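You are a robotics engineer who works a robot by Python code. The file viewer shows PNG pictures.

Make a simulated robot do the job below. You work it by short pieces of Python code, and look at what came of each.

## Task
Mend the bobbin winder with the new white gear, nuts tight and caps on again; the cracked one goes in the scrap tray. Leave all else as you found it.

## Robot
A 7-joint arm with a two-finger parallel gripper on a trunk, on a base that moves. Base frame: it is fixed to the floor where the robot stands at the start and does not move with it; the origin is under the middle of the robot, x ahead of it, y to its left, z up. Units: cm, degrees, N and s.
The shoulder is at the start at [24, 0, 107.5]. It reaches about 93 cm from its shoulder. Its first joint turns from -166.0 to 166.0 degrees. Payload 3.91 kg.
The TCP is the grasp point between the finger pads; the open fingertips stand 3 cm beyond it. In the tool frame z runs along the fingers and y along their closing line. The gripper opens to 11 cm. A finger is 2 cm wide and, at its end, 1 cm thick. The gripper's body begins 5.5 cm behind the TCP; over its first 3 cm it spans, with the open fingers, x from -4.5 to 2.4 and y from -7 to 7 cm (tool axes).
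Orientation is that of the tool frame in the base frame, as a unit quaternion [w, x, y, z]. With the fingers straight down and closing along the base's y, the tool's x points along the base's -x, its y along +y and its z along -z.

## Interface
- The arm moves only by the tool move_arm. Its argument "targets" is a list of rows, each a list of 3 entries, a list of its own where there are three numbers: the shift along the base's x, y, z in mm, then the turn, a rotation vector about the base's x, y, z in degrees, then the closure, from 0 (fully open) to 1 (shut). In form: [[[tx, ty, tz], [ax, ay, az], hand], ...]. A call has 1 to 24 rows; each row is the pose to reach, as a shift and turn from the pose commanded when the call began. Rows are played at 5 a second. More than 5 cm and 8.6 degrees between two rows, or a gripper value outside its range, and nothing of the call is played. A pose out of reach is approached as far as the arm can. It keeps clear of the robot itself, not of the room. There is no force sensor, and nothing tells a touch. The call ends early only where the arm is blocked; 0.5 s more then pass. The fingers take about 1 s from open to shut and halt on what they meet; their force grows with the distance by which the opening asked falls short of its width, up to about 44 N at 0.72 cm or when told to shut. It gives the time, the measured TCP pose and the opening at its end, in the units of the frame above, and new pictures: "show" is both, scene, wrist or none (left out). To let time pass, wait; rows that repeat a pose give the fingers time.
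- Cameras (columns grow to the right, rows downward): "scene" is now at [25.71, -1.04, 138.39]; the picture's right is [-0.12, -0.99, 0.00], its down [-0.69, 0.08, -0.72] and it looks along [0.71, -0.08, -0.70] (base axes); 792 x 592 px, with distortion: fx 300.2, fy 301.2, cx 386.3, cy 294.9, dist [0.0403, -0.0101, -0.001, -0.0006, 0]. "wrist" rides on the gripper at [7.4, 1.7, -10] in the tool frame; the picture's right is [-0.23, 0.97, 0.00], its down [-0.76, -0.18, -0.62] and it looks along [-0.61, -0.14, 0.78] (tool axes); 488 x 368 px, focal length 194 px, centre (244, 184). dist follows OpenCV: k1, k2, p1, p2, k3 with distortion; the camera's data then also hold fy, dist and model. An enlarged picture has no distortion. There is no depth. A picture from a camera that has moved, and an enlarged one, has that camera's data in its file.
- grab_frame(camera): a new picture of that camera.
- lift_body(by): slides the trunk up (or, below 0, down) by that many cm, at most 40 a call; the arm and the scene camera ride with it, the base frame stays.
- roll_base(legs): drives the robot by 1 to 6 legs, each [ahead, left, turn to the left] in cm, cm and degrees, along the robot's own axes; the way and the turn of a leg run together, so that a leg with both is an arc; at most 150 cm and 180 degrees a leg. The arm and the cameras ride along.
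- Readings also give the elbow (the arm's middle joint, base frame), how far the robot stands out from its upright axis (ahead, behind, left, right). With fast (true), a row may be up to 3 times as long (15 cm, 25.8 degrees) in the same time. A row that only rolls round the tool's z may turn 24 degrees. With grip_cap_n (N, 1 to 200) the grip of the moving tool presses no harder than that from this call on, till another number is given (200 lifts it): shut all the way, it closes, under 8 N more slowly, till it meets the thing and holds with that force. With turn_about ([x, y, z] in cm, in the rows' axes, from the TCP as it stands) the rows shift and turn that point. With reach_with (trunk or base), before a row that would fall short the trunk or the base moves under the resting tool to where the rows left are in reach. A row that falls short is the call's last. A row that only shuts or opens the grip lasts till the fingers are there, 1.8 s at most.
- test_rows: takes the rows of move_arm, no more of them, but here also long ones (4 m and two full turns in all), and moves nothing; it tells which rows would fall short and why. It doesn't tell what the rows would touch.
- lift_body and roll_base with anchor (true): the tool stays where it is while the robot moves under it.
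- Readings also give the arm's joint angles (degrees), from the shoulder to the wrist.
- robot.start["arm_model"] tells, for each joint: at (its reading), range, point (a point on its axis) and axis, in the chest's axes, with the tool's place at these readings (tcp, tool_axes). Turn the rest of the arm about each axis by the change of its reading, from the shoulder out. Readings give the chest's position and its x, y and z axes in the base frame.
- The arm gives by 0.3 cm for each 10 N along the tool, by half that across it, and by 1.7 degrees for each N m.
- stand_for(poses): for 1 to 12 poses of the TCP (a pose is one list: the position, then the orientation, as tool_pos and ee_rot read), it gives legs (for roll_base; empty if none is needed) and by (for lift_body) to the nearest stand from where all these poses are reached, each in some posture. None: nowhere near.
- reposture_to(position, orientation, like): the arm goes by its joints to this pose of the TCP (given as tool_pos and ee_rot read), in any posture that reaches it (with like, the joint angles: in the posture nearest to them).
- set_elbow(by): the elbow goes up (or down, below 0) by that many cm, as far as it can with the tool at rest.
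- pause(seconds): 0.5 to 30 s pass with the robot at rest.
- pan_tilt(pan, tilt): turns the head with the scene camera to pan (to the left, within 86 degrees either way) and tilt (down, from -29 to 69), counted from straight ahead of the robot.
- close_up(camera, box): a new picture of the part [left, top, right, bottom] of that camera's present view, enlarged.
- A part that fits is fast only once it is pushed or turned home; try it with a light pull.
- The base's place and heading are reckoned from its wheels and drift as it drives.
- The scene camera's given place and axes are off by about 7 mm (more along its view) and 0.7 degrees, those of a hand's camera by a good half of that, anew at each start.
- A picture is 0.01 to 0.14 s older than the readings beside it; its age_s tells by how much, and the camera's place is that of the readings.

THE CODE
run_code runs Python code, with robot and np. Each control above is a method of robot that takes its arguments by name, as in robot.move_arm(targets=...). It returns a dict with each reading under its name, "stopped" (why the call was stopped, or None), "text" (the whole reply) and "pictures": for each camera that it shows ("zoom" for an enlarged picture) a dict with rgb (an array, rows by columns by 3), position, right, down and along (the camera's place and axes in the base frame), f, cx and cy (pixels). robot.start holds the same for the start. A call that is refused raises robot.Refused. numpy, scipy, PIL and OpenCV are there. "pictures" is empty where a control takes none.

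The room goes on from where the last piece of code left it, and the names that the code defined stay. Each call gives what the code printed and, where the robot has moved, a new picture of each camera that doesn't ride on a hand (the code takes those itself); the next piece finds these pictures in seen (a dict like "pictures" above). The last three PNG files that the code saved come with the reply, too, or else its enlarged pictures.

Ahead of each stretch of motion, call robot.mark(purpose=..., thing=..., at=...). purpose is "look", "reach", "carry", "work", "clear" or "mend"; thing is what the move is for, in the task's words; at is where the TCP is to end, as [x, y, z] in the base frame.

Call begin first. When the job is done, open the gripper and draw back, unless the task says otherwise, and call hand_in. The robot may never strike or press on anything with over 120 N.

Request:
begin()

```text
The code runs in /workdir/runs/start0.
clock: 0.0
tool_pos: [53.91, 28.95, 109.6]
ee_rot: [0.0, 0.0, 1.0, 0.0]
grip_width: 10.98
joint angles: [-97.6, 97.3, 60.0, 109.3, 71.7, 115.2, 162.2]
elbow: [22.29, 35.36, 113.73]
trunk travel left (down, up): [-59.0, 9.3]
robot x, y, heading: [-0.36, 0.19, 0.0]
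stands out: [58.6, 34.0, 42.1, 34.0]
chest position: [14.12, -0.12, 107.34]
chest axes: [[1.0, 0.0, 0.0], [0.0, 1.0, 0.0], [0.0, 0.0, 1.0]]
head pan, tilt: [-6.8, 44.3]
at 0 s; pictures: scene
```

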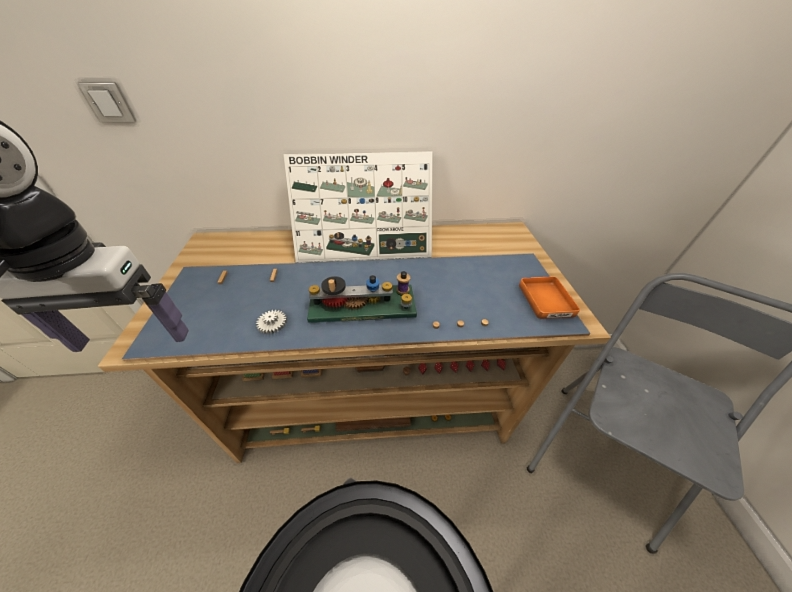

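```python
from PIL import Image
import json
print({k:(v if k not in('pictures',) else None) for k,v in robot.start.items()})
def save(p,name):
    Image.fromarray(p['rgb']).save(name)
def cu(cam,box,name):
    r=robot.close_up(camera=cam,box=box)
    p=r['pictures']['zoom']; save(p,name)
    print(name,{k:(v if k!='rgb' else v.shape) for k,v in p.items()})
    return p
z1=cu('scene',[280,145,440,265],'poster.png')
z2=cu('scene',[296,250,428,340],'winder.png')
z3=cu('scene',[200,240,600,360],'bench.png')
```

```text
{'stopped': None, 'text': 'clock: 0.0\ntool_pos: [53.91, 28.95, 109.6]\nee_rot: [0.0, 0.0, 1.0, 0.0]\ngrip_width: 10.98\njoint angles: [-97.6, 97.3, 60.0, 109.3, 71.7, 115.2, 162.2]\nelbow: [22.29, 35.36, 113.73]\ntrunk travel left (down, up): [-59.0, 9.3]\nrobot x, y, heading: [-0.36, 0.19, 0.0]\nstands out: [58.6, 34.0, 42.1, 34.0]\nchest position: [14.12, -0.12, 107.34]\nchest axes: [[1.0, 0.0, 0.0], [0.0, 1.0, 0.0], [0.0, 0.0, 1.0]]\nhead pan, tilt: [-6.8, 44.3]', 'clock': 0.0, 'tool_pos': [53.91, 28.95, 109.6], 'ee_rot': [0.0, 0.0, 1.0, 0.0], 'grip_width': 10.98, 'joint angles': [-97.6, 97.3, 60.0, 109.3, 71.7, 115.2, 162.2], 'elbow': [22.29, 35.36, 113.73], 'trunk travel left (down, up)': [-59.0, 9.3], 'robot x, y, heading': [-0.36, 0.19, 0.0], 'stands out': [58.6, 34.0, 42.1, 34.0], 'chest position': [14.12, -0.12, 107.34], 'chest axes': [[1.0, 0.0, 0.0], [0.0, 1.0, 0.0], [0.0, 0.0, 1.0]], 'head pan, tilt': [-6.8, 44.3], 'pictures': None, 'arm_model': {'at': [-97.55, 97.32, 60.01, 109.31, 71.7, 115.16, 162.17], 'range': [[-164.0, 164.0], [-66.0, 124.0], [-147.0, 147.0], [2.0, 147.0], [-164.0, 164.0], [-115.0, 115.0], [-172.0, 172.0]], 'point': [[10.0, 0.0, 10.0], [10.0, 0.0, 0.0], [8.59, 10.62, 1.38], [8.37, 35.58, 6.34], [18.87, 35.71, 12.24], [39.95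, 28.92, 22.67], [39.95, 28.92, 15.67]], 'axis': [[0.0, 0.0, -1.0], [0.9913, 0.1314, 0.0], [-0.1303, 0.9832, 0.1275], [0.481, 0.1751, -0.8591], [0.8613, -0.2774, 0.4257], [0.3065, 0.9519, 0.0001], [0.0006, -0.0001, -1.0]], 'slides': [False, False, False, False, False, False, False], 'tcp': [39.96, 28.92, 2.17], 'tool_axes': [[-1.0, 0.0003, -0.0006], [0.0003, 1.0, -0.0001], [0.0006, -0.0001, -1.0]]}}
poster.png {'position': array([ 25.71,  -1.04, 138.39]), 'right': array([-0.1179, -0.993 ,  0.    ]), 'down': array([-0.6934,  0.0823, -0.7158]), 'along': array([ 0.7108, -0.0844, -0.6983]), 'f': 1492.6, 'cx': 525.1, 'cy': 734.6, 'age_s': 0.119, 'rgb': (588, 792, 3)}
winder.png {'position': array([ 25.71,  -1.04, 138.39]), 'right': array([-0.1179, -0.993 ,  0.    ]), 'down': array([-0.6934,  0.0823, -0.7158]), 'along': array([ 0.7108, -0.0844, -0.6983]), 'f': 1806.4, 'cx': 541.2, 'cy': 293.0, 'age_s': 0.119, 'rgb': (588, 792, 3)}
bench.png {'position': array([ 25.71,  -1.04, 138.39]), 'right': array([-0.1179, -0.993 ,  0.    ]), 'down': array([-0.6934,  0.0823, -0.7158]), 'along': array([ 0.7108, -0.0844, -0.6983]), 'f': 603.6, 'cx': 369.1, 'cy': 283.5, 'age_s': 0.119, 'rgb': (588, 792, 3)}
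at 0 s; pictures: poster.png, winder.png, bench.png
```

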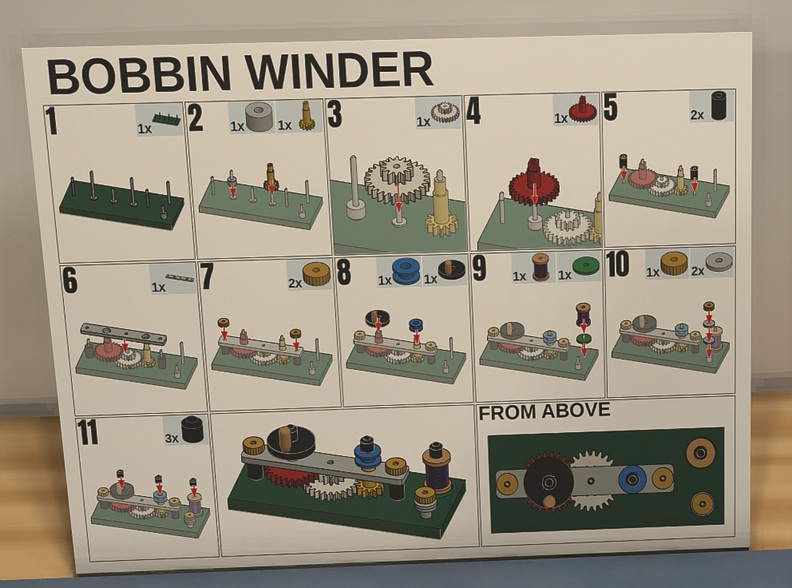

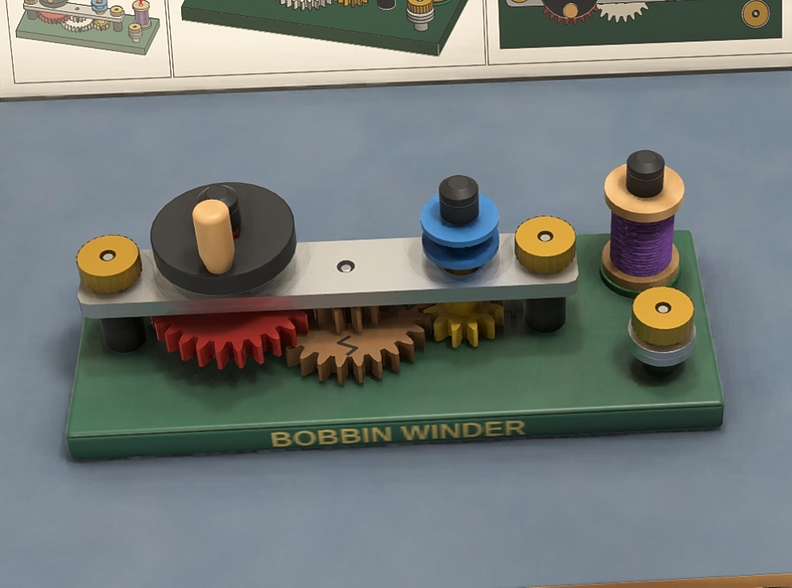

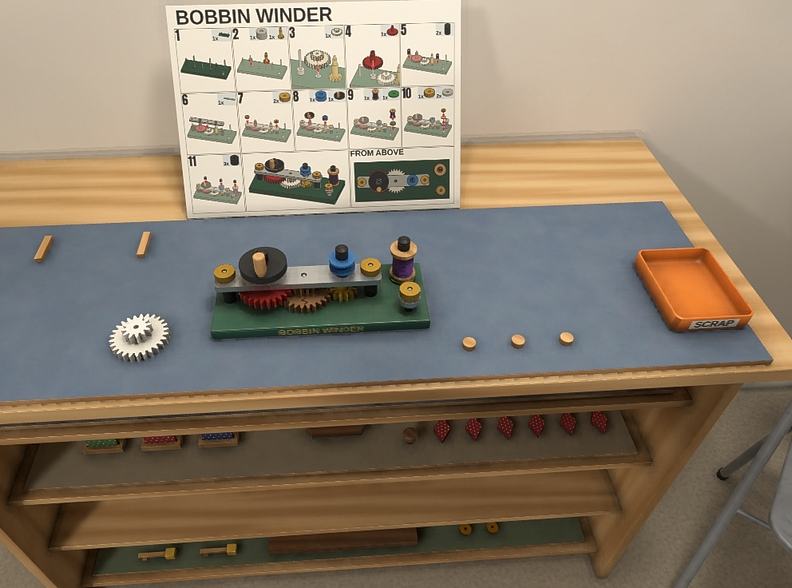

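```python
a=cu('scene',[286,162,362,222],'p1.png')
b=cu('scene',[358,162,434,222],'p2.png')
c=cu('scene',[290,205,370,265],'p3.png')
```

```text
p1.png {'position': array([ 25.71,  -1.04, 138.39]), 'right': array([-0.1179, -0.993 ,  0.    ]), 'down': array([-0.6934,  0.0823, -0.7158]), 'along': array([ 0.7108, -0.0844, -0.6983]), 'f': 2977.2, 'cx': 1008.9, 'cy': 1302.0, 'age_s': 0.119, 'rgb': (588, 792, 3)}
p2.png {'position': array([ 25.71,  -1.04, 138.39]), 'right': array([-0.1179, -0.993 ,  0.    ]), 'down': array([-0.6934,  0.0823, -0.7158]), 'along': array([ 0.7108, -0.0844, -0.6983]), 'f': 2993.3, 'cx': 299.5, 'cy': 1309.1, 'age_s': 0.119, 'rgb': (588, 792, 3)}
p3.png {'position': array([ 25.71,  -1.04, 138.39]), 'right': array([-0.1179, -0.993 ,  0.    ]), 'down': array([-0.6934,  0.0823, -0.7158]), 'along': array([ 0.7108, -0.0844, -0.6983]), 'f': 2961.2, 'cx': 948.4, 'cy': 879.3, 'age_s': 0.119, 'rgb': (588, 792, 3)}
at 0 s; pictures: p1.png, p2.png, p3.png
```

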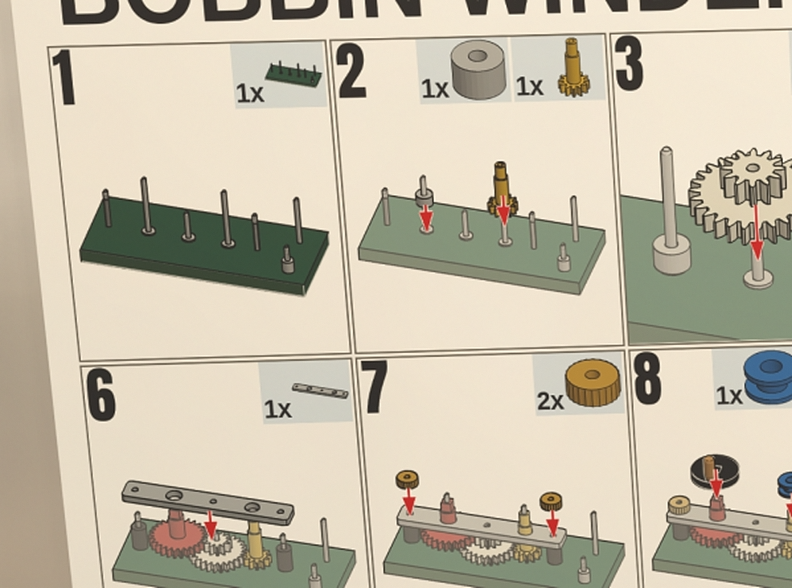

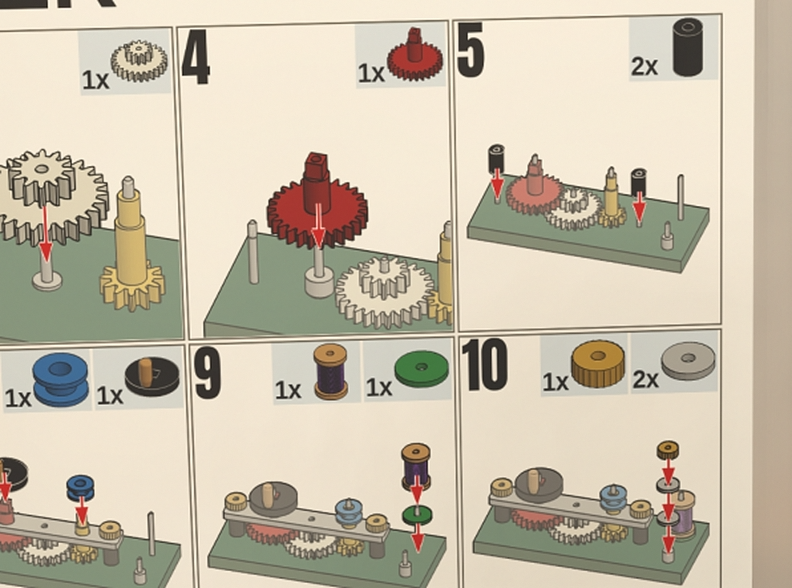

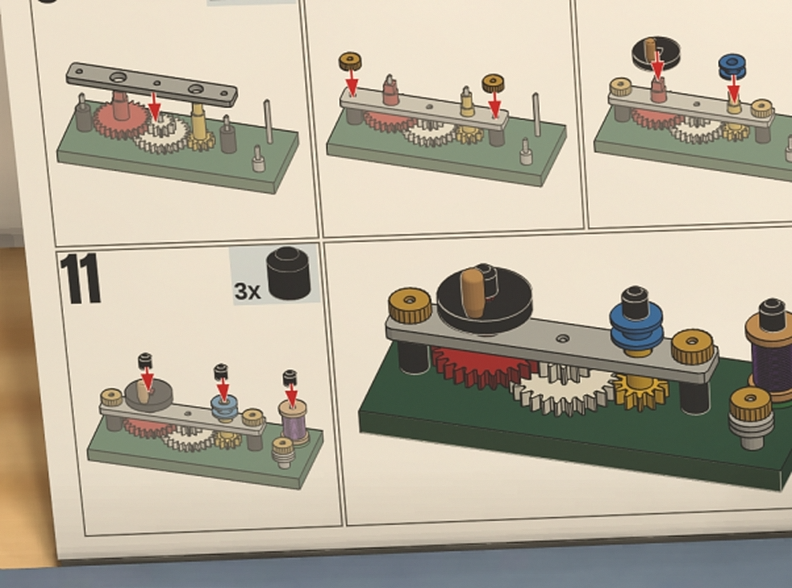

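```python
a=cu('scene',[358,205,438,265],'p4.png')
b=cu('scene',[300,265,368,320],'w1.png')
c=cu('scene',[354,262,422,320],'w2.png')
```

```text
p4.png {'position': array([ 25.71,  -1.04, 138.39]), 'right': array([-0.1179, -0.993 ,  0.    ]), 'down': array([-0.6934,  0.0823, -0.7158]), 'along': array([ 0.7108, -0.0844, -0.6983]), 'f': 2965.2, 'cx': 280.2, 'cy': 881.3, 'age_s': 0.119, 'rgb': (588, 792, 3)}
w1.png {'position': array([ 25.71,  -1.04, 138.39]), 'right': array([-0.1179, -0.993 ,  0.    ]), 'down': array([-0.6934,  0.0823, -0.7158]), 'along': array([ 0.7108, -0.0844, -0.6983]), 'f': 3220.5, 'cx': 955.2, 'cy': 319.0, 'age_s': 0.119, 'rgb': (588, 792, 3)}
w2.png {'position': array([ 25.71,  -1.04, 138.39]), 'right': array([-0.1179, -0.993 ,  0.    ]), 'down': array([-0.6934,  0.0823, -0.7158]), 'along': array([ 0.7108, -0.0844, -0.6983]), 'f': 3051.3, 'cx': 378.8, 'cy': 333.1, 'age_s': 0.119, 'rgb': (588, 792, 3)}
at 0 s; pictures: p4.png, w1.png, w2.png
```

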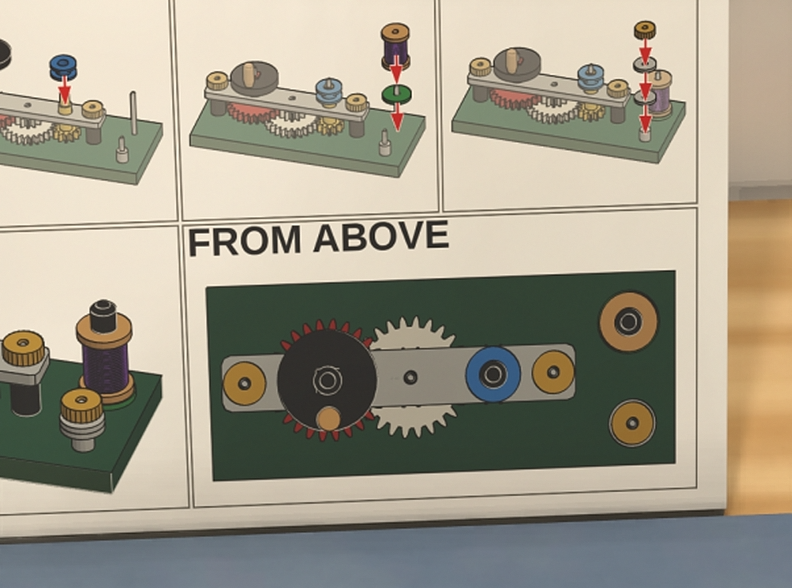

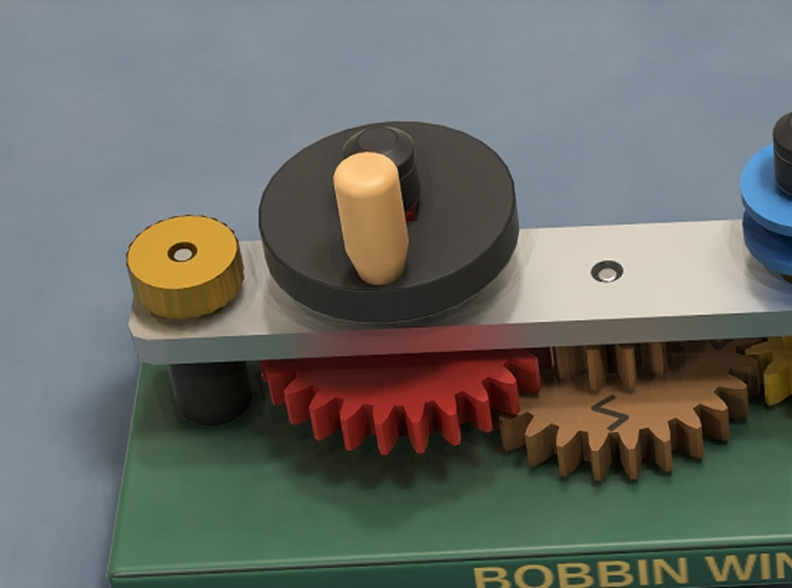

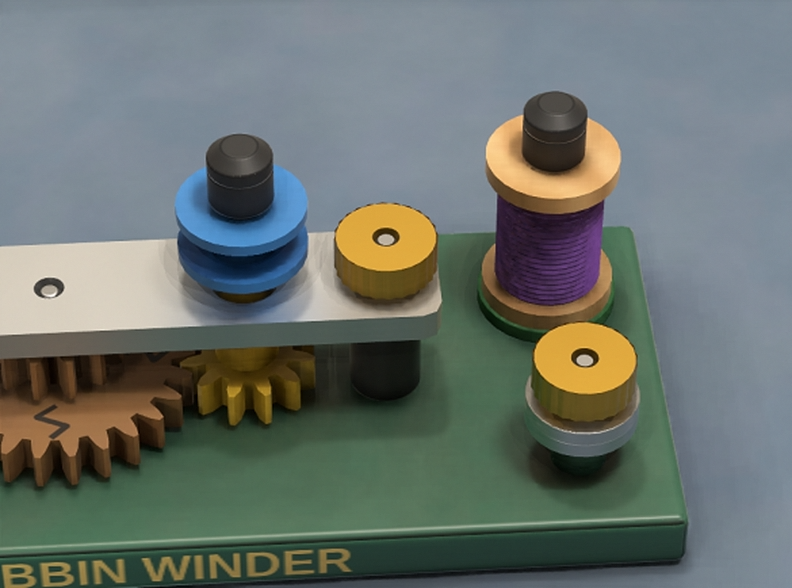

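```python
r=robot.grab_frame(camera='wrist'); w0=r['pictures']['wrist']; save(w0,'wrist0.png')
print({k:(v if k!='rgb' else v.shape) for k,v in w0.items()})
s0=robot.start['pictures']['scene']
print({k:(v if k!='rgb' else v.shape) for k,v in s0.items()})
zl=cu('scene',[200,255,310,345],'left.png')
zr=cu('scene',[420,265,590,345],'right.png')
```

```text
{'position': array([ 46.62,  30.63, 119.54]), 'right': array([ 2.280e-01,  9.737e-01, -5.000e-04]), 'down': array([ 0.7609, -0.1779,  0.6241]), 'along': array([ 0.6075, -0.1427, -0.7814]), 'f': 193.8, 'cx': 244.0, 'cy': 184.0, 'age_s': 0.118, 'rgb': (368, 488, 3)}
{'position': array([ 25.71,  -1.04, 138.39]), 'right': array([-0.1179, -0.993 ,  0.    ]), 'down': array([-0.6934,  0.0823, -0.7158]), 'along': array([ 0.7108, -0.0844, -0.6983]), 'f': 300.2, 'cx': 386.3, 'cy': 294.9, 'fy': 301.2, 'dist': array([ 0.0403, -0.0101, -0.001 , -0.0006,  0.    ]), 'model': 'radial', 'age_s': 0.119, 'rgb': (592, 792, 3)}
left.png {'position': array([ 25.71,  -1.04, 138.39]), 'right': array([-0.1179, -0.993 ,  0.    ]), 'down': array([-0.6934,  0.0823, -0.7158]), 'along': array([ 0.7108, -0.0844, -0.6983]), 'f': 1973.2, 'cx': 1249.0, 'cy': 260.1, 'age_s': 0.119, 'rgb': (588, 792, 3)}
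right.png {'position': array([ 25.71,  -1.04, 138.39]), 'right': array([-0.1179, -0.993 ,  0.    ]), 'down': array([-0.6934,  0.0823, -0.7158]), 'along': array([ 0.7108, -0.0844, -0.6983]), 'f': 1423.4, 'cx': -159.7, 'cy': 246.0, 'age_s': 0.119, 'rgb': (588, 792, 3)}
at 0 s; pictures: wrist0.png, left.png, right.png
```

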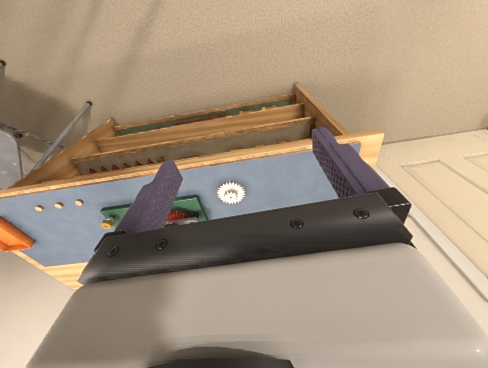

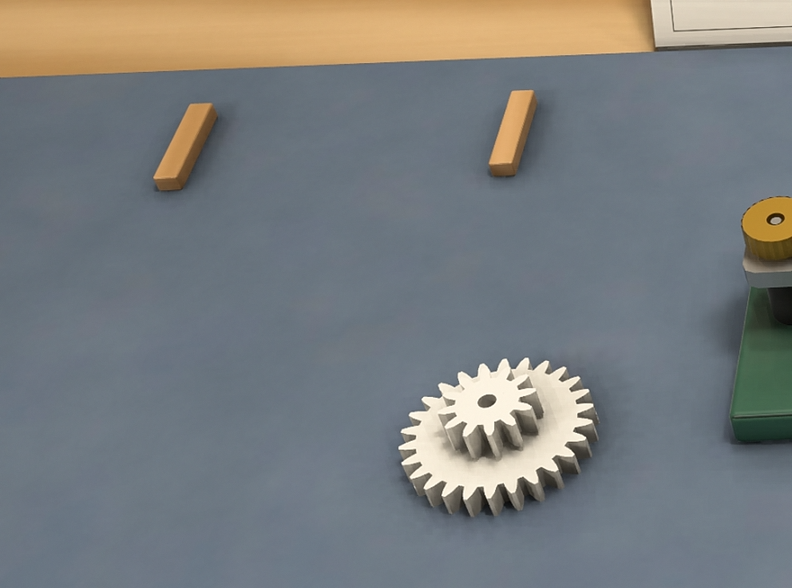

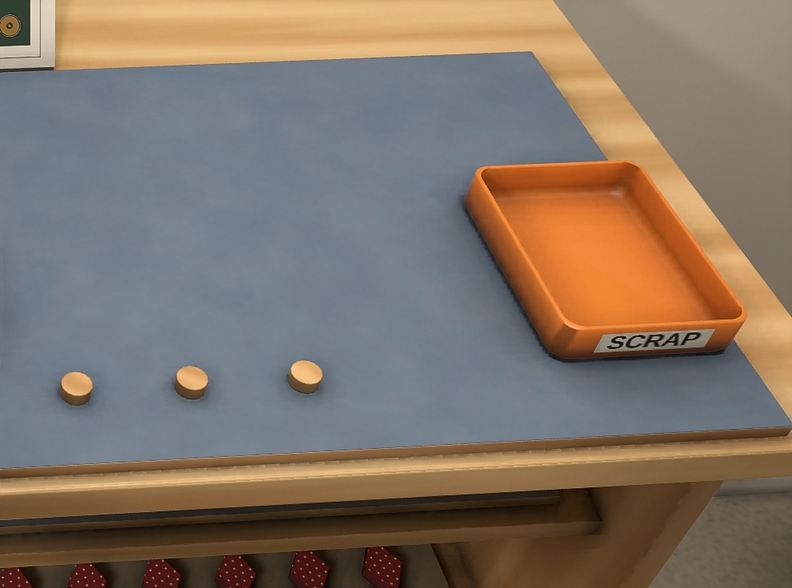

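```python
wa=cu('wrist',[190,165,270,225],'wa.png')
wb=cu('wrist',[20,180,130,250],'wb.png')
def ray(p,u,v):
    d=p['along']+p['right']*(u-p['cx'])/p['f']+p['down']*(v-p['cy'])/p.get('fy',p['f'])
    return np.array(p['position'],float), d/np.linalg.norm(d)
def onz(p,u,v,z):
    o,d=ray(p,u,v); return o+d*(z-o[2])/d[2]
def tri(*obs):
    A=np.zeros((3,3));b=np.zeros(3);R=[]
    for p,u,v in obs:
        o,d=ray(p,u,v);M=np.eye(3)-np.outer(d,d);A+=M;b+=M@o;R.append((o,M))
    x=np.linalg.solve(A,b)
    return x,[round(float(np.linalg.norm(M@(x-o))),3) for o,M in R]
def proj(p,X):
    d=np.array(X,float)-p['position']
    z=d@p['along']
    return np.array([p['cx']+p['f']*(d@p['right'])/z,p['cy']+p.get('fy',p['f'])*(d@p['down'])/z])
np.set_printoptions(precision=3,suppress=True)
```

```text
wa.png {'position': array([ 46.62,  30.63, 119.54]), 'right': array([ 2.280e-01,  9.737e-01, -5.000e-04]), 'down': array([ 0.7609, -0.1779,  0.6241]), 'along': array([ 0.6075, -0.1427, -0.7814]), 'f': 1182.4, 'cx': 329.4, 'cy': 116.9, 'age_s': 0.118, 'rgb': (368, 488, 3)}
wb.png {'position': array([ 46.62,  30.63, 119.54]), 'right': array([ 2.280e-01,  9.737e-01, -5.000e-04]), 'down': array([ 0.7609, -0.1779,  0.6241]), 'along': array([ 0.6075, -0.1427, -0.7814]), 'f': 859.9, 'cx': 993.7, 'cy': 46.5, 'age_s': 0.118, 'rgb': (368, 488, 3)}
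at 0 s; pictures: wa.png, wb.png
```

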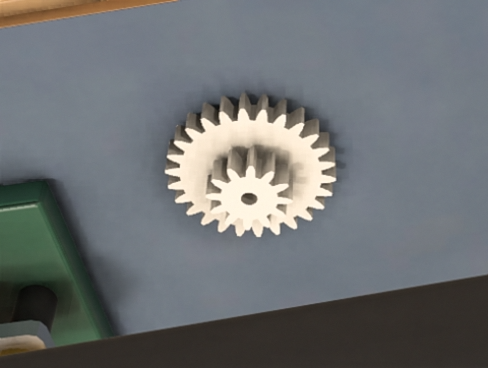

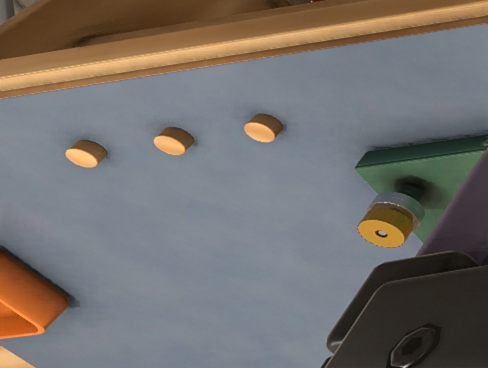

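```python
print('white top',tri((zl,487,401),(wa,249,199)))
print('puck1',tri((zr,76,382),(wb,260,131)))
print('puck2',tri((zr,191,376),(wb,170,144)))
print('puck3',tri((zr,305,371),(wb,82,157)))
w2=c
print('tension nut',tri((w2,585,358),(wb,382,234)))
print('corner',tri((w2,686,520),(wb,356,166)))
```

```text
white top (array([75.938, 20.518, 85.551]), [0.286, 0.286])
puck1 (array([ 70.499, -18.258,  83.853]), [0.257, 0.257])
puck2 (array([ 70.175, -24.082,  83.891]), [0.259, 0.259])
puck3 (array([ 69.823, -29.879,  83.94 ]), [0.294, 0.294])
tension nut (array([ 76.14 , -11.909,  87.918]), [0.325, 0.325])
corner (array([ 73.828, -14.15 ,  84.393]), [0.267, 0.267])
at 0 s; pictures: none, as the robot has not moved
```

```python
w1=b
for n,p,u,v,z in [('nutL',w1,182,253,90),('pinC',w1,607,270,88.8),('nutR',w2,386,238,90),('capB',w2,239,152,93),('capS',w2,555,105,92),('capC',w1,378,143,92.5),
 ('rail1 near',zl,167,179,83.9),('rail1 far',zl,202,104,83.9),('rail2 near',zl,501,164,83.9),('rail2 far',zl,523,91,83.9),
 ('tray NL',zr,565,325,86),('tray NR',zr,745,318,86),('tray FL',zr,477,167,86),('tray FR',zr,632,161,86),
 ('base NL',z2,67,437,84.4),('base NR',z2,722,403,84.4),('base FR',z2,690,231,84.4),('mat near',zr,790,427,83.1),('mat far',zr,533,52,83.1),('poster L',zl,655,48,83.1),('poster R',zr,54,69,83.1),('edge',zr,400,468,83),('edge',z3,100,412,83)]:
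    print(n,onz(p,u,v,z))
for n in ['stand_for','test_rows','move_arm','mark']:
    print(getattr(robot,n).__doc__)
```

```text
nutL [79.033  9.742 90.   ]
pinC [78.668  0.526 88.8  ]
nutR [78.119 -7.433 90.   ]
capB [78.128 -4.071 93.   ]
capS [ 80.089 -11.68   92.   ]
capC [79.303  5.161 92.5  ]
rail1 near [91.203 36.167 83.9  ]
rail1 far [96.041 35.983 83.9  ]
rail2 near [90.534 22.616 83.9  ]
rail2 far [95.312 22.392 83.9  ]
tray NL [ 69.174 -42.596  86.   ]
tray NR [ 68.562 -51.78   86.   ]
tray FL [ 81.121 -43.452  86.   ]
tray FR [ 80.583 -52.317  86.   ]
base NL [74.776 12.028 84.4  ]
base NR [ 73.506 -14.05   84.4  ]
base FR [ 83.799 -14.585  84.4  ]
mat near [ 63.813 -52.628  83.1  ]
mat far [ 94.547 -54.316  83.1  ]
poster L [98.749 17.262 83.1  ]
poster R [ 96.43  -23.156  83.1  ]
edge [ 63.754 -32.637  83.   ]
edge [65.802 23.431 83.   ]
None
None
None
None
at 0 s; pictures: none, as the robot has not moved
```

```python
from scipy.spatial.transform import Rotation as Rot
R0=Rot.from_quat([0,1,0,0])
def Rpsi(psi): return Rot.from_euler('z',psi,degrees=True)*R0
def q_of(R):
    x,y,z,w=R.as_quat(); return [w,x,y,z]
def R_of(q): return Rot.from_quat([q[1],q[2],q[3],q[0]])
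poses=[[78.5,0.5,92]+q_of(Rpsi(90)),[93.3,29.3,87]+q_of(Rpsi(90)),[93.3,29.3,100]+q_of(Rpsi(90)),[75,-47,90]+q_of(Rpsi(90)),[70,-18,87]+q_of(Rpsi(0)),[76,20.5,88]+q_of(Rpsi(90))]
print(robot.stand_for(poses=poses))
for P,psi in [([78.5,0.5,96],0),([78.5,0.5,96],90),([78.5,0.5,96],-90),([93.3,29.3,87],90),([75,-47,90],90)]:
    d=(np.array(P)-[54,28.9,109.55])*10
    print(P,psi,robot.test_rows(targets=[[list(d),[0,0,psi],0]])['text'])
```

```text
{'stopped': None, 'text': 'legs: [[22.5, 0.0, 0.0]]\nby: 0.0', 'legs': [[22.5, 0.0, 0.0]], 'by': 0.0, 'pictures': {}}
[78.5, 0.5, 96] 0 every row is in reach
[78.5, 0.5, 96] 90 every row is in reach
[78.5, 0.5, 96] -90 would fall short: row 1 (row 1: joint 6, 7 at its end (1 is at the shoulder); short by 29.1 cm and 65.0 degrees; another posture of the arm reaches the last pose; with reach_with the robot looks for a place from which the rows are in reach)
[93.3, 29.3, 87] 90 would fall short: row 1 (row 1: the arm is stretched; short by 3.6 cm and 7.0 degrees; no clear posture reaches the last pose from here; it does with the base 10.0 cm ahead and 0.0 to the left; it does with the tool turned by [0.0, -30.0, 0.0] degrees about the base axes; with reach_with the robot looks for a place from which the rows are in reach)
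[75, -47, 90] 90 every row is in reach
at 0 s; pictures: scene
```

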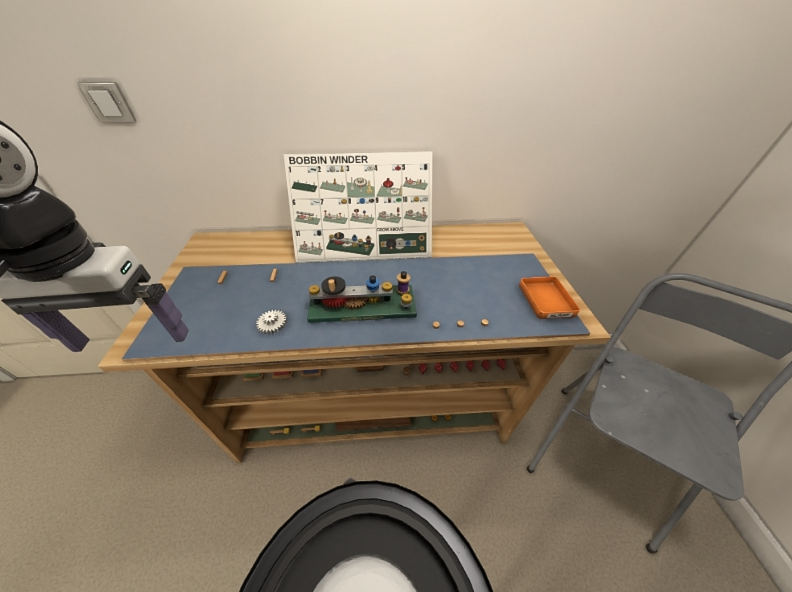

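```python
LOG={}
def state(r):
    return {k:r[k] for k in r if k not in('pictures','text')}
robot.mark(purpose='reach',thing='bobbin winder',at=[70,28.9,109.6])
r=robot.roll_base(legs=[[16,0,0]])
print(r['text']); last=r
def shot(cam,box,name,show=True):
    r=robot.close_up(camera=cam,box=[int(round(x)) for x in box]); p=r['pictures']['zoom']; p['st']=state(last); p['cam']=cam
    LOG[name]=p
    if show: save(p,name+'.png')
    return p
def frame(cam,name,show=True):
    r=robot.grab_frame(camera=cam); p=r['pictures'][cam]; p['st']=state(last); p['cam']=cam
    LOG[name]=p
    if show: save(p,name+'.png')
    return p
sA=frame('scene','sA',False); wA=frame('wrist','wA')
print(sA['position'],wA['position'])
uv=proj(sA,[78.5,-1,88]);print(uv)
shot('scene',[uv[0]-78,uv[1]-58,uv[0]+78,uv[1]+58],'sA_w');
```

```text
clock: 1.7
tool_pos: [70.06, 28.87, 109.53]
ee_rot: [0.0, 0.001, 1.0, 0.0]
grip_width: 10.98
joint angles: [-97.6, 97.3, 60.0, 109.3, 71.7, 115.2, 162.2]
elbow: [38.05, 35.28, 113.73]
trunk travel left (down, up): [-58.9, 9.3]
robot x, y, heading: [15.9, -0.18, 0.1]
stands out: [58.7, 34.0, 42.1, 34.0]
chest position: [29.97, 0.02, 107.49]
chest axes: [[1.0, -0.0005, -0.0003], [0.0005, 1.0, 0.0], [0.0003, 0.0, 1.0]]
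head pan, tilt: [-6.8, 44.3]
[ 41.74  -1.03 138.38] [ 62.57  30.63 119.66]
[364.819 346.742]
at 2 s; pictures: scene, wA.png, sA_w.png
```

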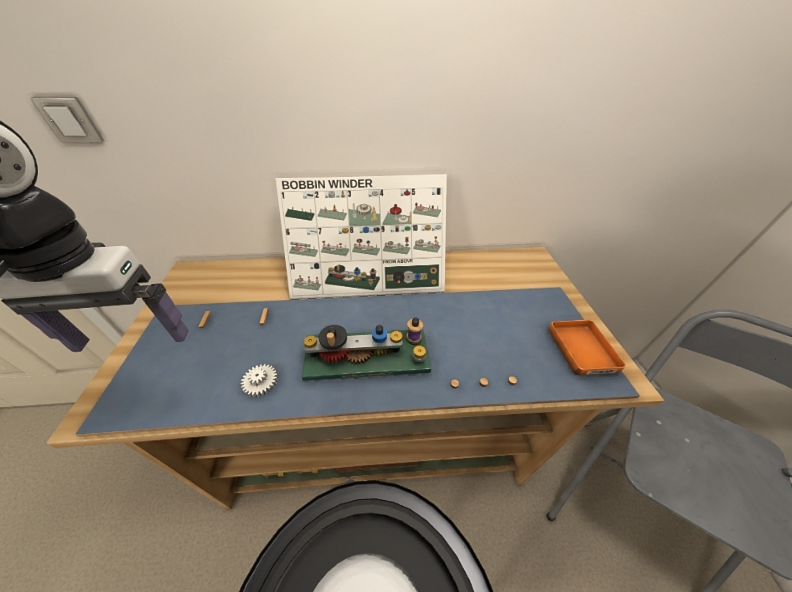

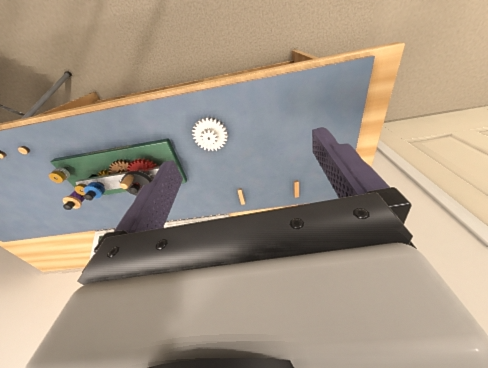

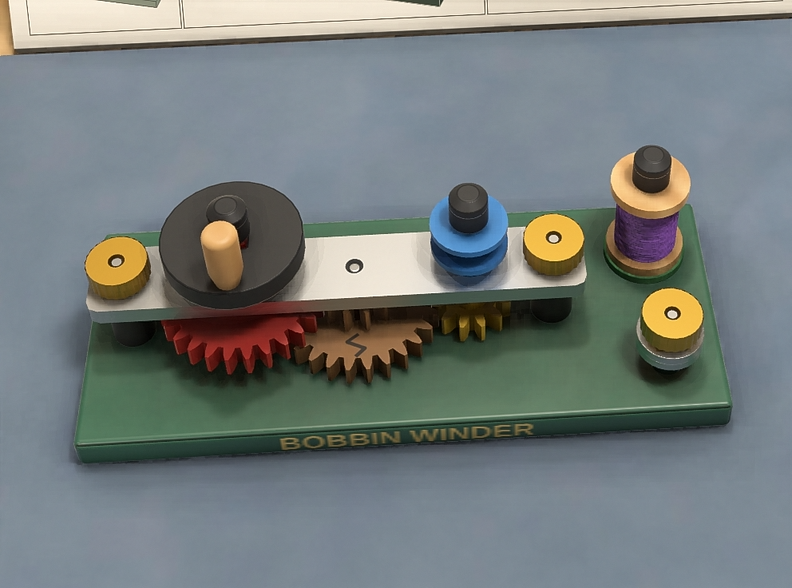

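```python
shot('scene',[298,312,378,372],'sA1'); shot('scene',[358,310,438,370],'sA2')
shot('wrist',[45,135,165,225],'wA1');
```

```text
at 2 s; pictures: sA1.png, sA2.png, wA1.png
```

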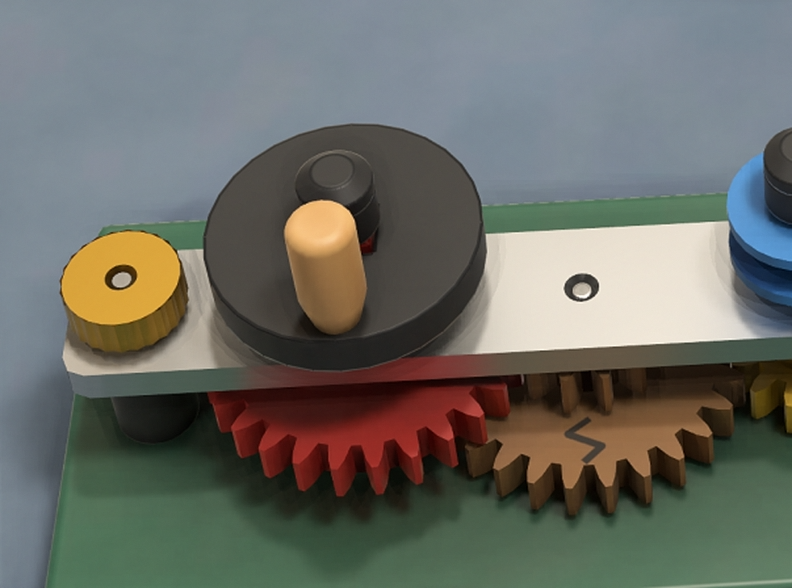

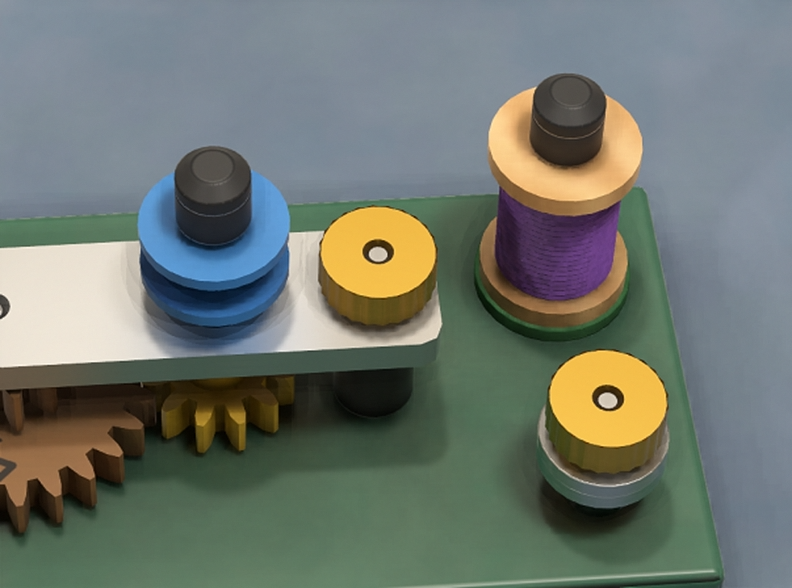

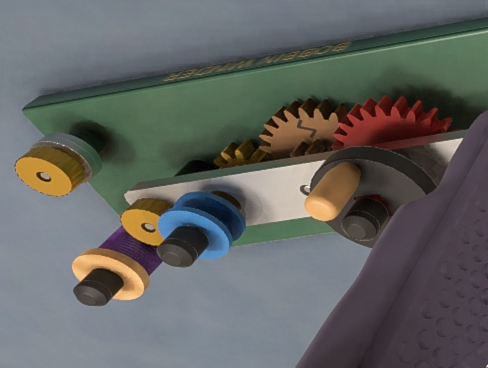

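```python
shot('scene',[220,350,300,410],'sA3'); shot('wrist',[170,105,250,165],'wA2'); shot('scene',[440,352,530,412],'sA4'); shot('scene',[190,290,280,350],'sA5',False); shot('wrist',[225,160,315,220],'wA3',False);
```

```text
at 2 s; pictures: sA3.png, wA2.png, sA4.png
```

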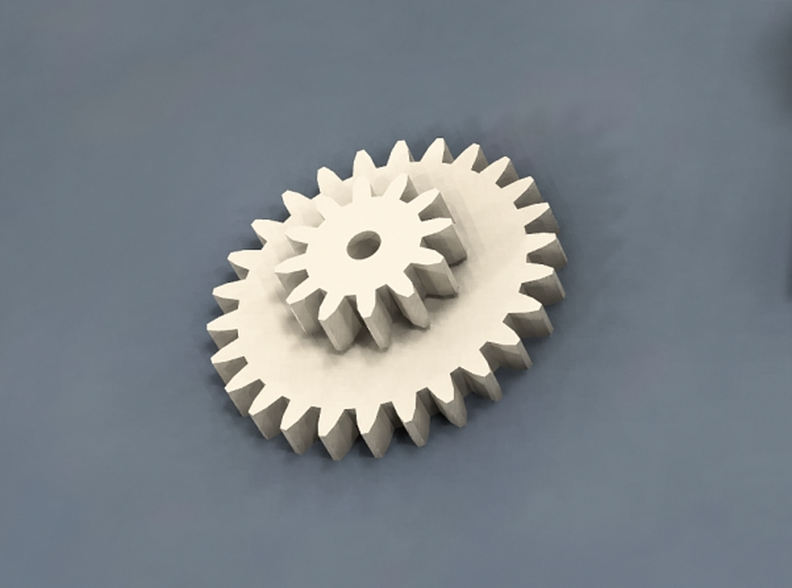

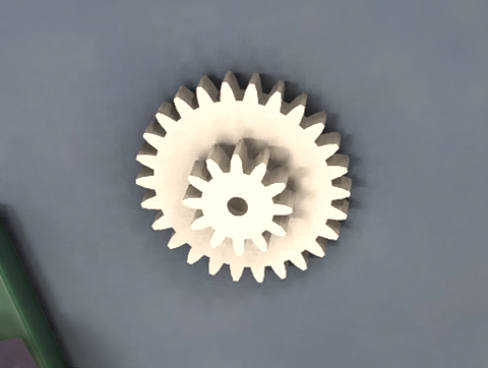

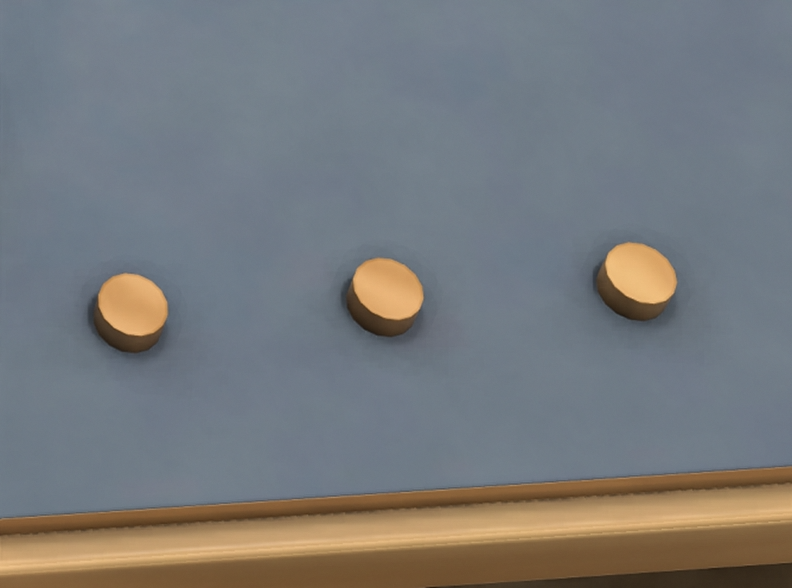

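```python
CMD={'p':np.array([70.0,28.9,109.55]),'psi':0.0,'hand':0.0}
HIST=[]
def H(w): return float(np.clip(1-w/11.0,0,1))
def play(rows,**kw):
    """rows: list of (pos,psi,hand) absolute"""
    global last
    out=None
    for i in range(0,len(rows),24):
        ch=rows[i:i+24]
        T=[[[float(x) for x in (np.array(p,float)-CMD['p'])*10],[0.0,0.0,float(ps-CMD['psi'])],float(h)] for p,ps,h in ch]
        r=robot.move_arm(targets=T,**kw); last=r; out=r
        CMD.update(p=np.array(ch[-1][0],float),psi=float(ch[-1][1]),hand=float(ch[-1][2]))
        Rm=R_of(r['ee_rot']); e=(Rm*Rpsi(CMD['psi']).inv()).as_rotvec(degrees=True)
        HIST.append((CMD['p'].copy(),CMD['psi'],np.array(r['tool_pos']),e,r['grip_width'],r['joint angles']))
        print('t',r['clock'],'cmd',CMD['p'],round(CMD['psi'],2),'d',np.array(r['tool_pos'])-CMD['p'],'rot',e,'w',r['grip_width'],'J',r['joint angles'],'trunk',r['trunk travel left (down, up)'])
        if r['stopped']:
            print('STOPPED',r['stopped'],r['text']); break
    return out
def state(r):
    s={k:r[k] for k in r if k not in('pictures','text')}
    s['cmd']=(CMD['p'].copy(),CMD['psi'],CMD['hand']); return s
def ease(n):
    t=np.arange(1,n+1)/n
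    return 0.5*(t+(3*t*t-2*t**3)) if n>2 else t
def line(p1,psi1=None,hand1=None,n=None,start=None,v=3.0,w=6.5,eased=True):
    p0,psi0,h0=start if start is not None else (CMD['p'],CMD['psi'],CMD['hand'])
    p0=np.array(p0,float);p1=np.array(p1,float)
    psi1=psi0 if psi1 is None else psi1; hand1=h0 if hand1 is None else hand1
    if n is None: n=int(max(1,np.ceil(np.linalg.norm(p1-p0)/v),np.ceil(abs(psi1-psi0)/w)))
    S=ease(n) if eased else np.arange(1,n+1)/n
    return [(p0+(p1-p0)*s,psi0+(psi1-psi0)*s,h0+(hand1-h0)*s) for s in S]
for k in LOG: LOG[k]['st']['cmd']=(CMD['p'].copy(),0.0,0.0)
robot.mark(purpose='reach',thing='cap on the crank',at=[79.3,5.2,94.3])
play(line([76.5,14,104.5],0,H(4.0)))
wB=frame('wrist','wB')
```

```text
t 3.5 cmd [ 76.5  14.  104.5] 0.0 d [0.07 0.07 0.04] rot [0.229 0.229 0.229] w 4.03 J [-83.9, 106.0, 71.2, 118.5, 66.9, 98.3, 141.0] trunk [-58.9, 9.3]
at 3 s; pictures: scene, wB.png
```

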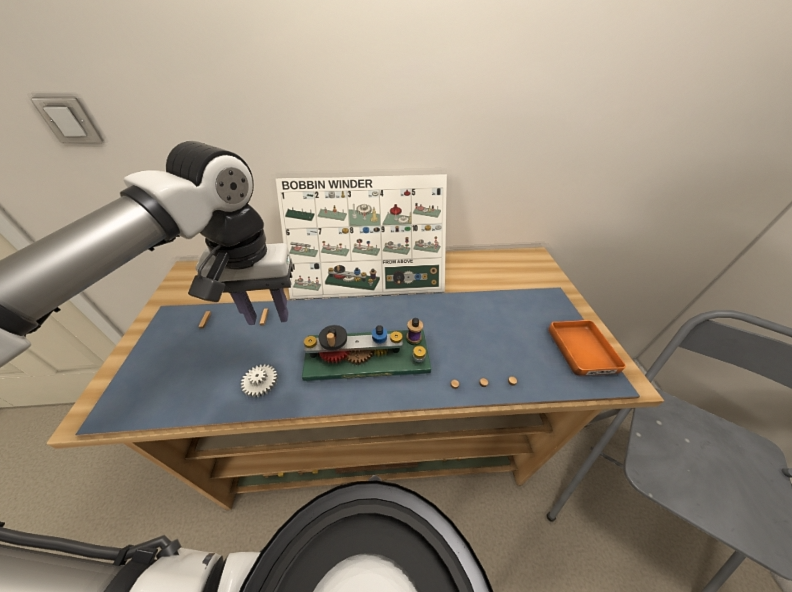

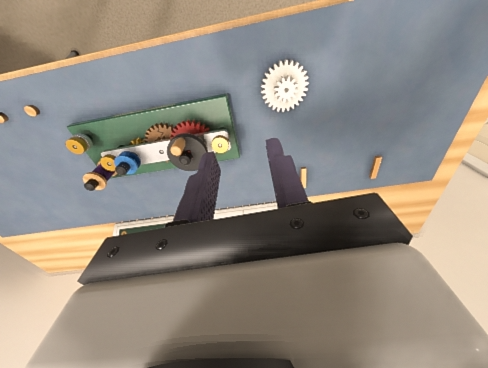

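```python
shot('wrist',[60,118,162,194],'wB1'); shot('wrist',[145,100,247,176],'wB2'); shot('wrist',[170,125,310,230],'wB3'); shot('wrist',[245,55,326,116],'wB4',False); shot('wrist',[290,140,392,216],'wB5',False); shot('wrist',[0,80,81,141],'wB6',False)
print(last['text']); print({k:v for k,v in wB.items() if k not in('rgb','st')})
```

```text
clock: 3.5
tool_pos: [76.57, 14.07, 104.54]
ee_rot: [-0.002, -0.002, 1.0, 0.002]
grip_width: 4.03
joint angles: [-83.9, 106.0, 71.2, 118.5, 66.9, 98.3, 141.0]
elbow: [47.29, 33.96, 118.6]
joints allow a turn about the tool's z of: [30.0, -40.0]
trunk travel left (down, up): [-58.9, 9.3]
robot x, y, heading: [15.95, -0.18, 0.1]
stands out: [65.7, 34.0, 41.2, 34.0]
chest position: [30.0, 0.02, 107.53]
chest axes: [[1.0, -0.0005, 0.0001], [0.0005, 1.0, -0.0001], [-0.0001, 0.0001, 1.0]]
head pan, tilt: [-6.8, 44.3]
{'position': array([ 69.26,  15.64, 114.34]), 'right': array([0.225, 0.974, 0.003]), 'down': array([ 0.763, -0.178,  0.622]), 'along': array([ 0.606, -0.138, -0.783]), 'f': 193.8, 'cx': 244.0, 'cy': 184.0, 'age_s': 0.102, 'cam': 'wrist'}
at 3 s; pictures: wB1.png, wB2.png, wB3.png
```

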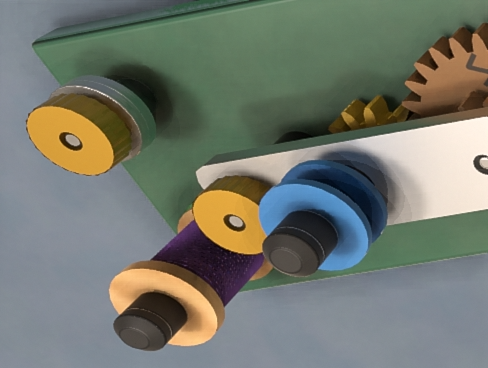

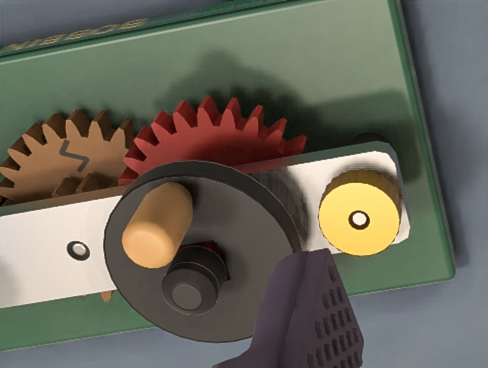

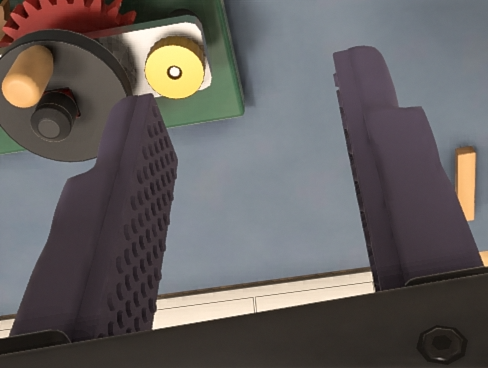

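```python
import cv2
from scipy.optimize import least_squares
from scipy.ndimage import map_coordinates, gaussian_filter
# nominal wrist mount from the first reading
Cw=np.array([[-0.2280,0.9737,0.0],[-0.7609,-0.1779,-0.6241],[-0.6075,-0.1427,0.7814]]).T
U,S,Vt=np.linalg.svd(Cw); Cw=U@Vt
Tw=np.array([7.4,1.7,-10.0])
def axes(p): 
    M=np.array([p['right'],p['down'],p['along']]).T; U,S,Vt=np.linalg.svd(M); return U@Vt
def stopid(p): return p['st']['clock']
def tool_prior(p):
    Rt=axes(p)@Cw.T
    pos=(p['st']['cmd'][0]*1.0+np.array(p['st']['tool_pos'])+(p['position']-Rt@Tw))/3
    return pos,Rt
CAL={'w':np.zeros(6),'s':np.zeros(6),'stops':{}}
def rv(v): return Rot.from_rotvec(np.radians(v)).as_matrix()
def toolpose(p,cal=None):
    cal=cal or CAL
    if 'tp' not in p: p['tp']=tool_prior(p)
    pos,Rt=p['tp']; d=cal['stops'].get(stopid(p),np.zeros(6))
    return pos+d[:3], rv(d[3:])@Rt
S_POS=np.array([41.72,-1.04,138.39]); S_AX=axes(sA)
def campose(p,cal=None):
    cal=cal or CAL
    if p['cam']=='wrist':
        pos,Rt=toolpose(p,cal); w=cal['w']
        return pos+Rt@(Tw+w[:3]), Rt@rv(w[3:])@Cw
    s=cal['s']; return S_POS+s[:3], rv(s[3:])@S_AX
def P(p,X,cal=None):
    o,A=campose(p,cal); d=(np.atleast_2d(X)-o)@A
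    uv=np.c_[p['cx']+p['f']*d[:,0]/d[:,2],p['cy']+p['f']*d[:,1]/d[:,2]]
    return uv[0] if np.ndim(X)==1 else uv
def RAY(p,u,v):
    o,A=campose(p); d=A@np.array([(u-p['cx'])/p['f'],(v-p['cy'])/p['f'],1]); return o,d/np.linalg.norm(d)
def ONZ(p,u,v,z):
    if isinstance(p,str): p=LOG[p]
    o,d=RAY(p,u,v); return o+d*(z-o[2])/d[2]
def TRI(*obs):
    A=np.zeros((3,3));b=np.zeros(3);R=[]
    for p,u,v in obs:
        o,d=RAY(LOG[p],u,v);M=np.eye(3)-np.outer(d,d);A+=M;b+=M@o;R.append((o,M))
    x=np.linalg.solve(A,b)
    return x,[round(float(np.linalg.norm(M@(x-o))),3) for o,M in R]
def hole(name,u,v,rad=26):
    """centre of a dark hole in a bright face"""
    im=LOG[name]['rgb'].astype(float); g=gaussian_filter(im[...,0],0.7)
    c=np.array([u,v],float)
    for it in range(3):
        pts=[]
        for a in np.linspace(0,2*np.pi,48,endpoint=False):
            rr=np.arange(0,rad,0.25); xs=c[0]+rr*np.cos(a); ys=c[1]+rr*np.sin(a)
            pr=map_coordinates(g,[ys,xs],order=1,mode='nearest'); dg=np.gradient(pr)
            k=np.argmax(dg); pts.append((xs[k],ys[k]))
        pts=np.array(pts,np.float32); keep=np.ones(len(pts),bool)
        for j in range(4):
            (cx,cy),(A,B),an=cv2.fitEllipse(pts[keep]); t=np.radians(an); d=pts-[cx,cy]
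            e=np.hypot((d[:,0]*np.cos(t)+d[:,1]*np.sin(t))/(A/2),(-d[:,0]*np.sin(t)+d[:,1]*np.cos(t))/(B/2))-1
            keep=np.abs(e)<max(0.04,np.percentile(np.abs(e),75))
        c=np.array([cx,cy])
    return (round(cx+0.5,1),round(cy+0.5,1)),(round(A,1),round(B,1))
OBS=[]
def add(pt,name,u,v,auto=0,sig=1.0):
    if auto:
        (u2,v2),ax=hole(name,u,v,auto); print(pt,name,(u,v),'->',(u2,v2),ax); u,v=u2,v2; sig=0.6
    OBS.append((pt,name,u,v,sig))
add('nutL','sA1',121,277,26);add('pinC','sA1',581,287,26);add('capC','sA1',332,169)
add('capB','sA2',212,165);add('nutR','sA2',378,251,26);add('capS','sA2',570,91);add('nutT','sA2',608,397,26)
add('nutT','wA1',45,176,12);add('nutR','wA1',147,227,12);add('capB','wA1',172,254);add('capS','wA1',89,296);add('capC','wA1',358,228)
add('nutT','wB1',70,140,17);add('nutR','wB1',233,222,17);add('capB','wB1',286,259);add('capS','wB1',137,335)
add('nutL','wB2',358,218,18);add('capC','wB2',186,295);add('pinC','wB2',77,250,18)
add('white','sA3',363,245,28);add('white','wA2',237,206,16)
u,v=proj(LOG['wB4'],[75.9,20.5,85.5]);print(u,v)
for n in['wB4','wB5','wB6']: save(LOG[n],n+'.png')
```

```text
nutL sA1 (121, 277) -> (121.0, 277.4) (24.6, 32.8)
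pinC sA1 (581, 287) -> (581.6, 287.6) (27.9, 35.1)
nutR sA2 (378, 251) -> (378.3, 251.7) (24.9, 31.1)
nutT sA2 (608, 397) -> (608.1, 398.1) (25.9, 32.2)
nutT wA1 (45, 176) -> (43.9, 176.7) (8.3, 15.9)
nutR wA1 (147, 227) -> (148.6, 227.6) (8.6, 14.7)
nutT wB1 (70, 140) -> (71.0, 141.3) (15.0, 25.8)
nutR wB1 (233, 222) -> (234.8, 222.8) (14.9, 23.6)
nutL wB2 (358, 218) -> (359.2, 220.1) (19.1, 21.5)
pinC wB2 (77, 250) -> (78.4, 250.8) (18.1, 24.4)
white sA3 (363, 245) -> (363.9, 245.2) (25.5, 36.3)
white wA2 (237, 206) -> (237.5, 206.5) (18.6, 21.1)
270.186718616064 158.98539214579876
at 3 s; pictures: wB4.png, wB5.png, wB6.png
```

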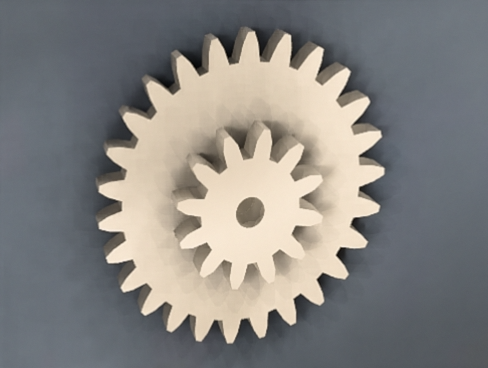

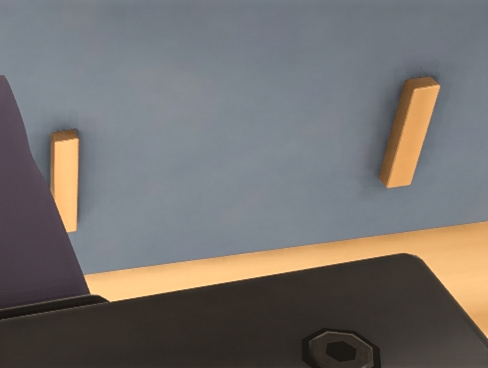

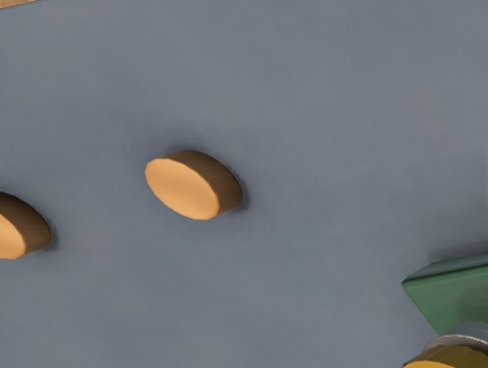

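```python
add('white','wB4',250,212,22); add('puck1','wB6',182,189); add('puck1','sA4',132,304)
shot('wrist',[185,140,245,185],'wBf1'); shot('wrist',[245,128,305,173],'wBf2'); shot('scene',[220,275,300,335],'sBf')
for n in['wBf1','wBf2','sBf']:
    p=LOG[n]; pos,Rt=toolpose(LOG['wB'])
    print(n,[ (P(p,pos+Rt@np.array([x,y,3]))).round(0).tolist() for y in(-2.015,2.015) for x in(1,-1)])
```

```text
white wB4 (250, 212) -> (250.2, 212.5) (27.1, 31.7)
wBf1 [[247.0, 80.0], [310.0, 253.0], [679.0, -13.0], [710.0, 175.0]]
wBf2 [[-241.0, 177.0], [-178.0, 351.0], [191.0, 85.0], [222.0, 272.0]]
sBf [[599.0, 440.0], [614.0, 351.0], [347.0, 462.0], [369.0, 372.0]]
at 3 s; pictures: wBf1.png, wBf2.png, sBf.png
```

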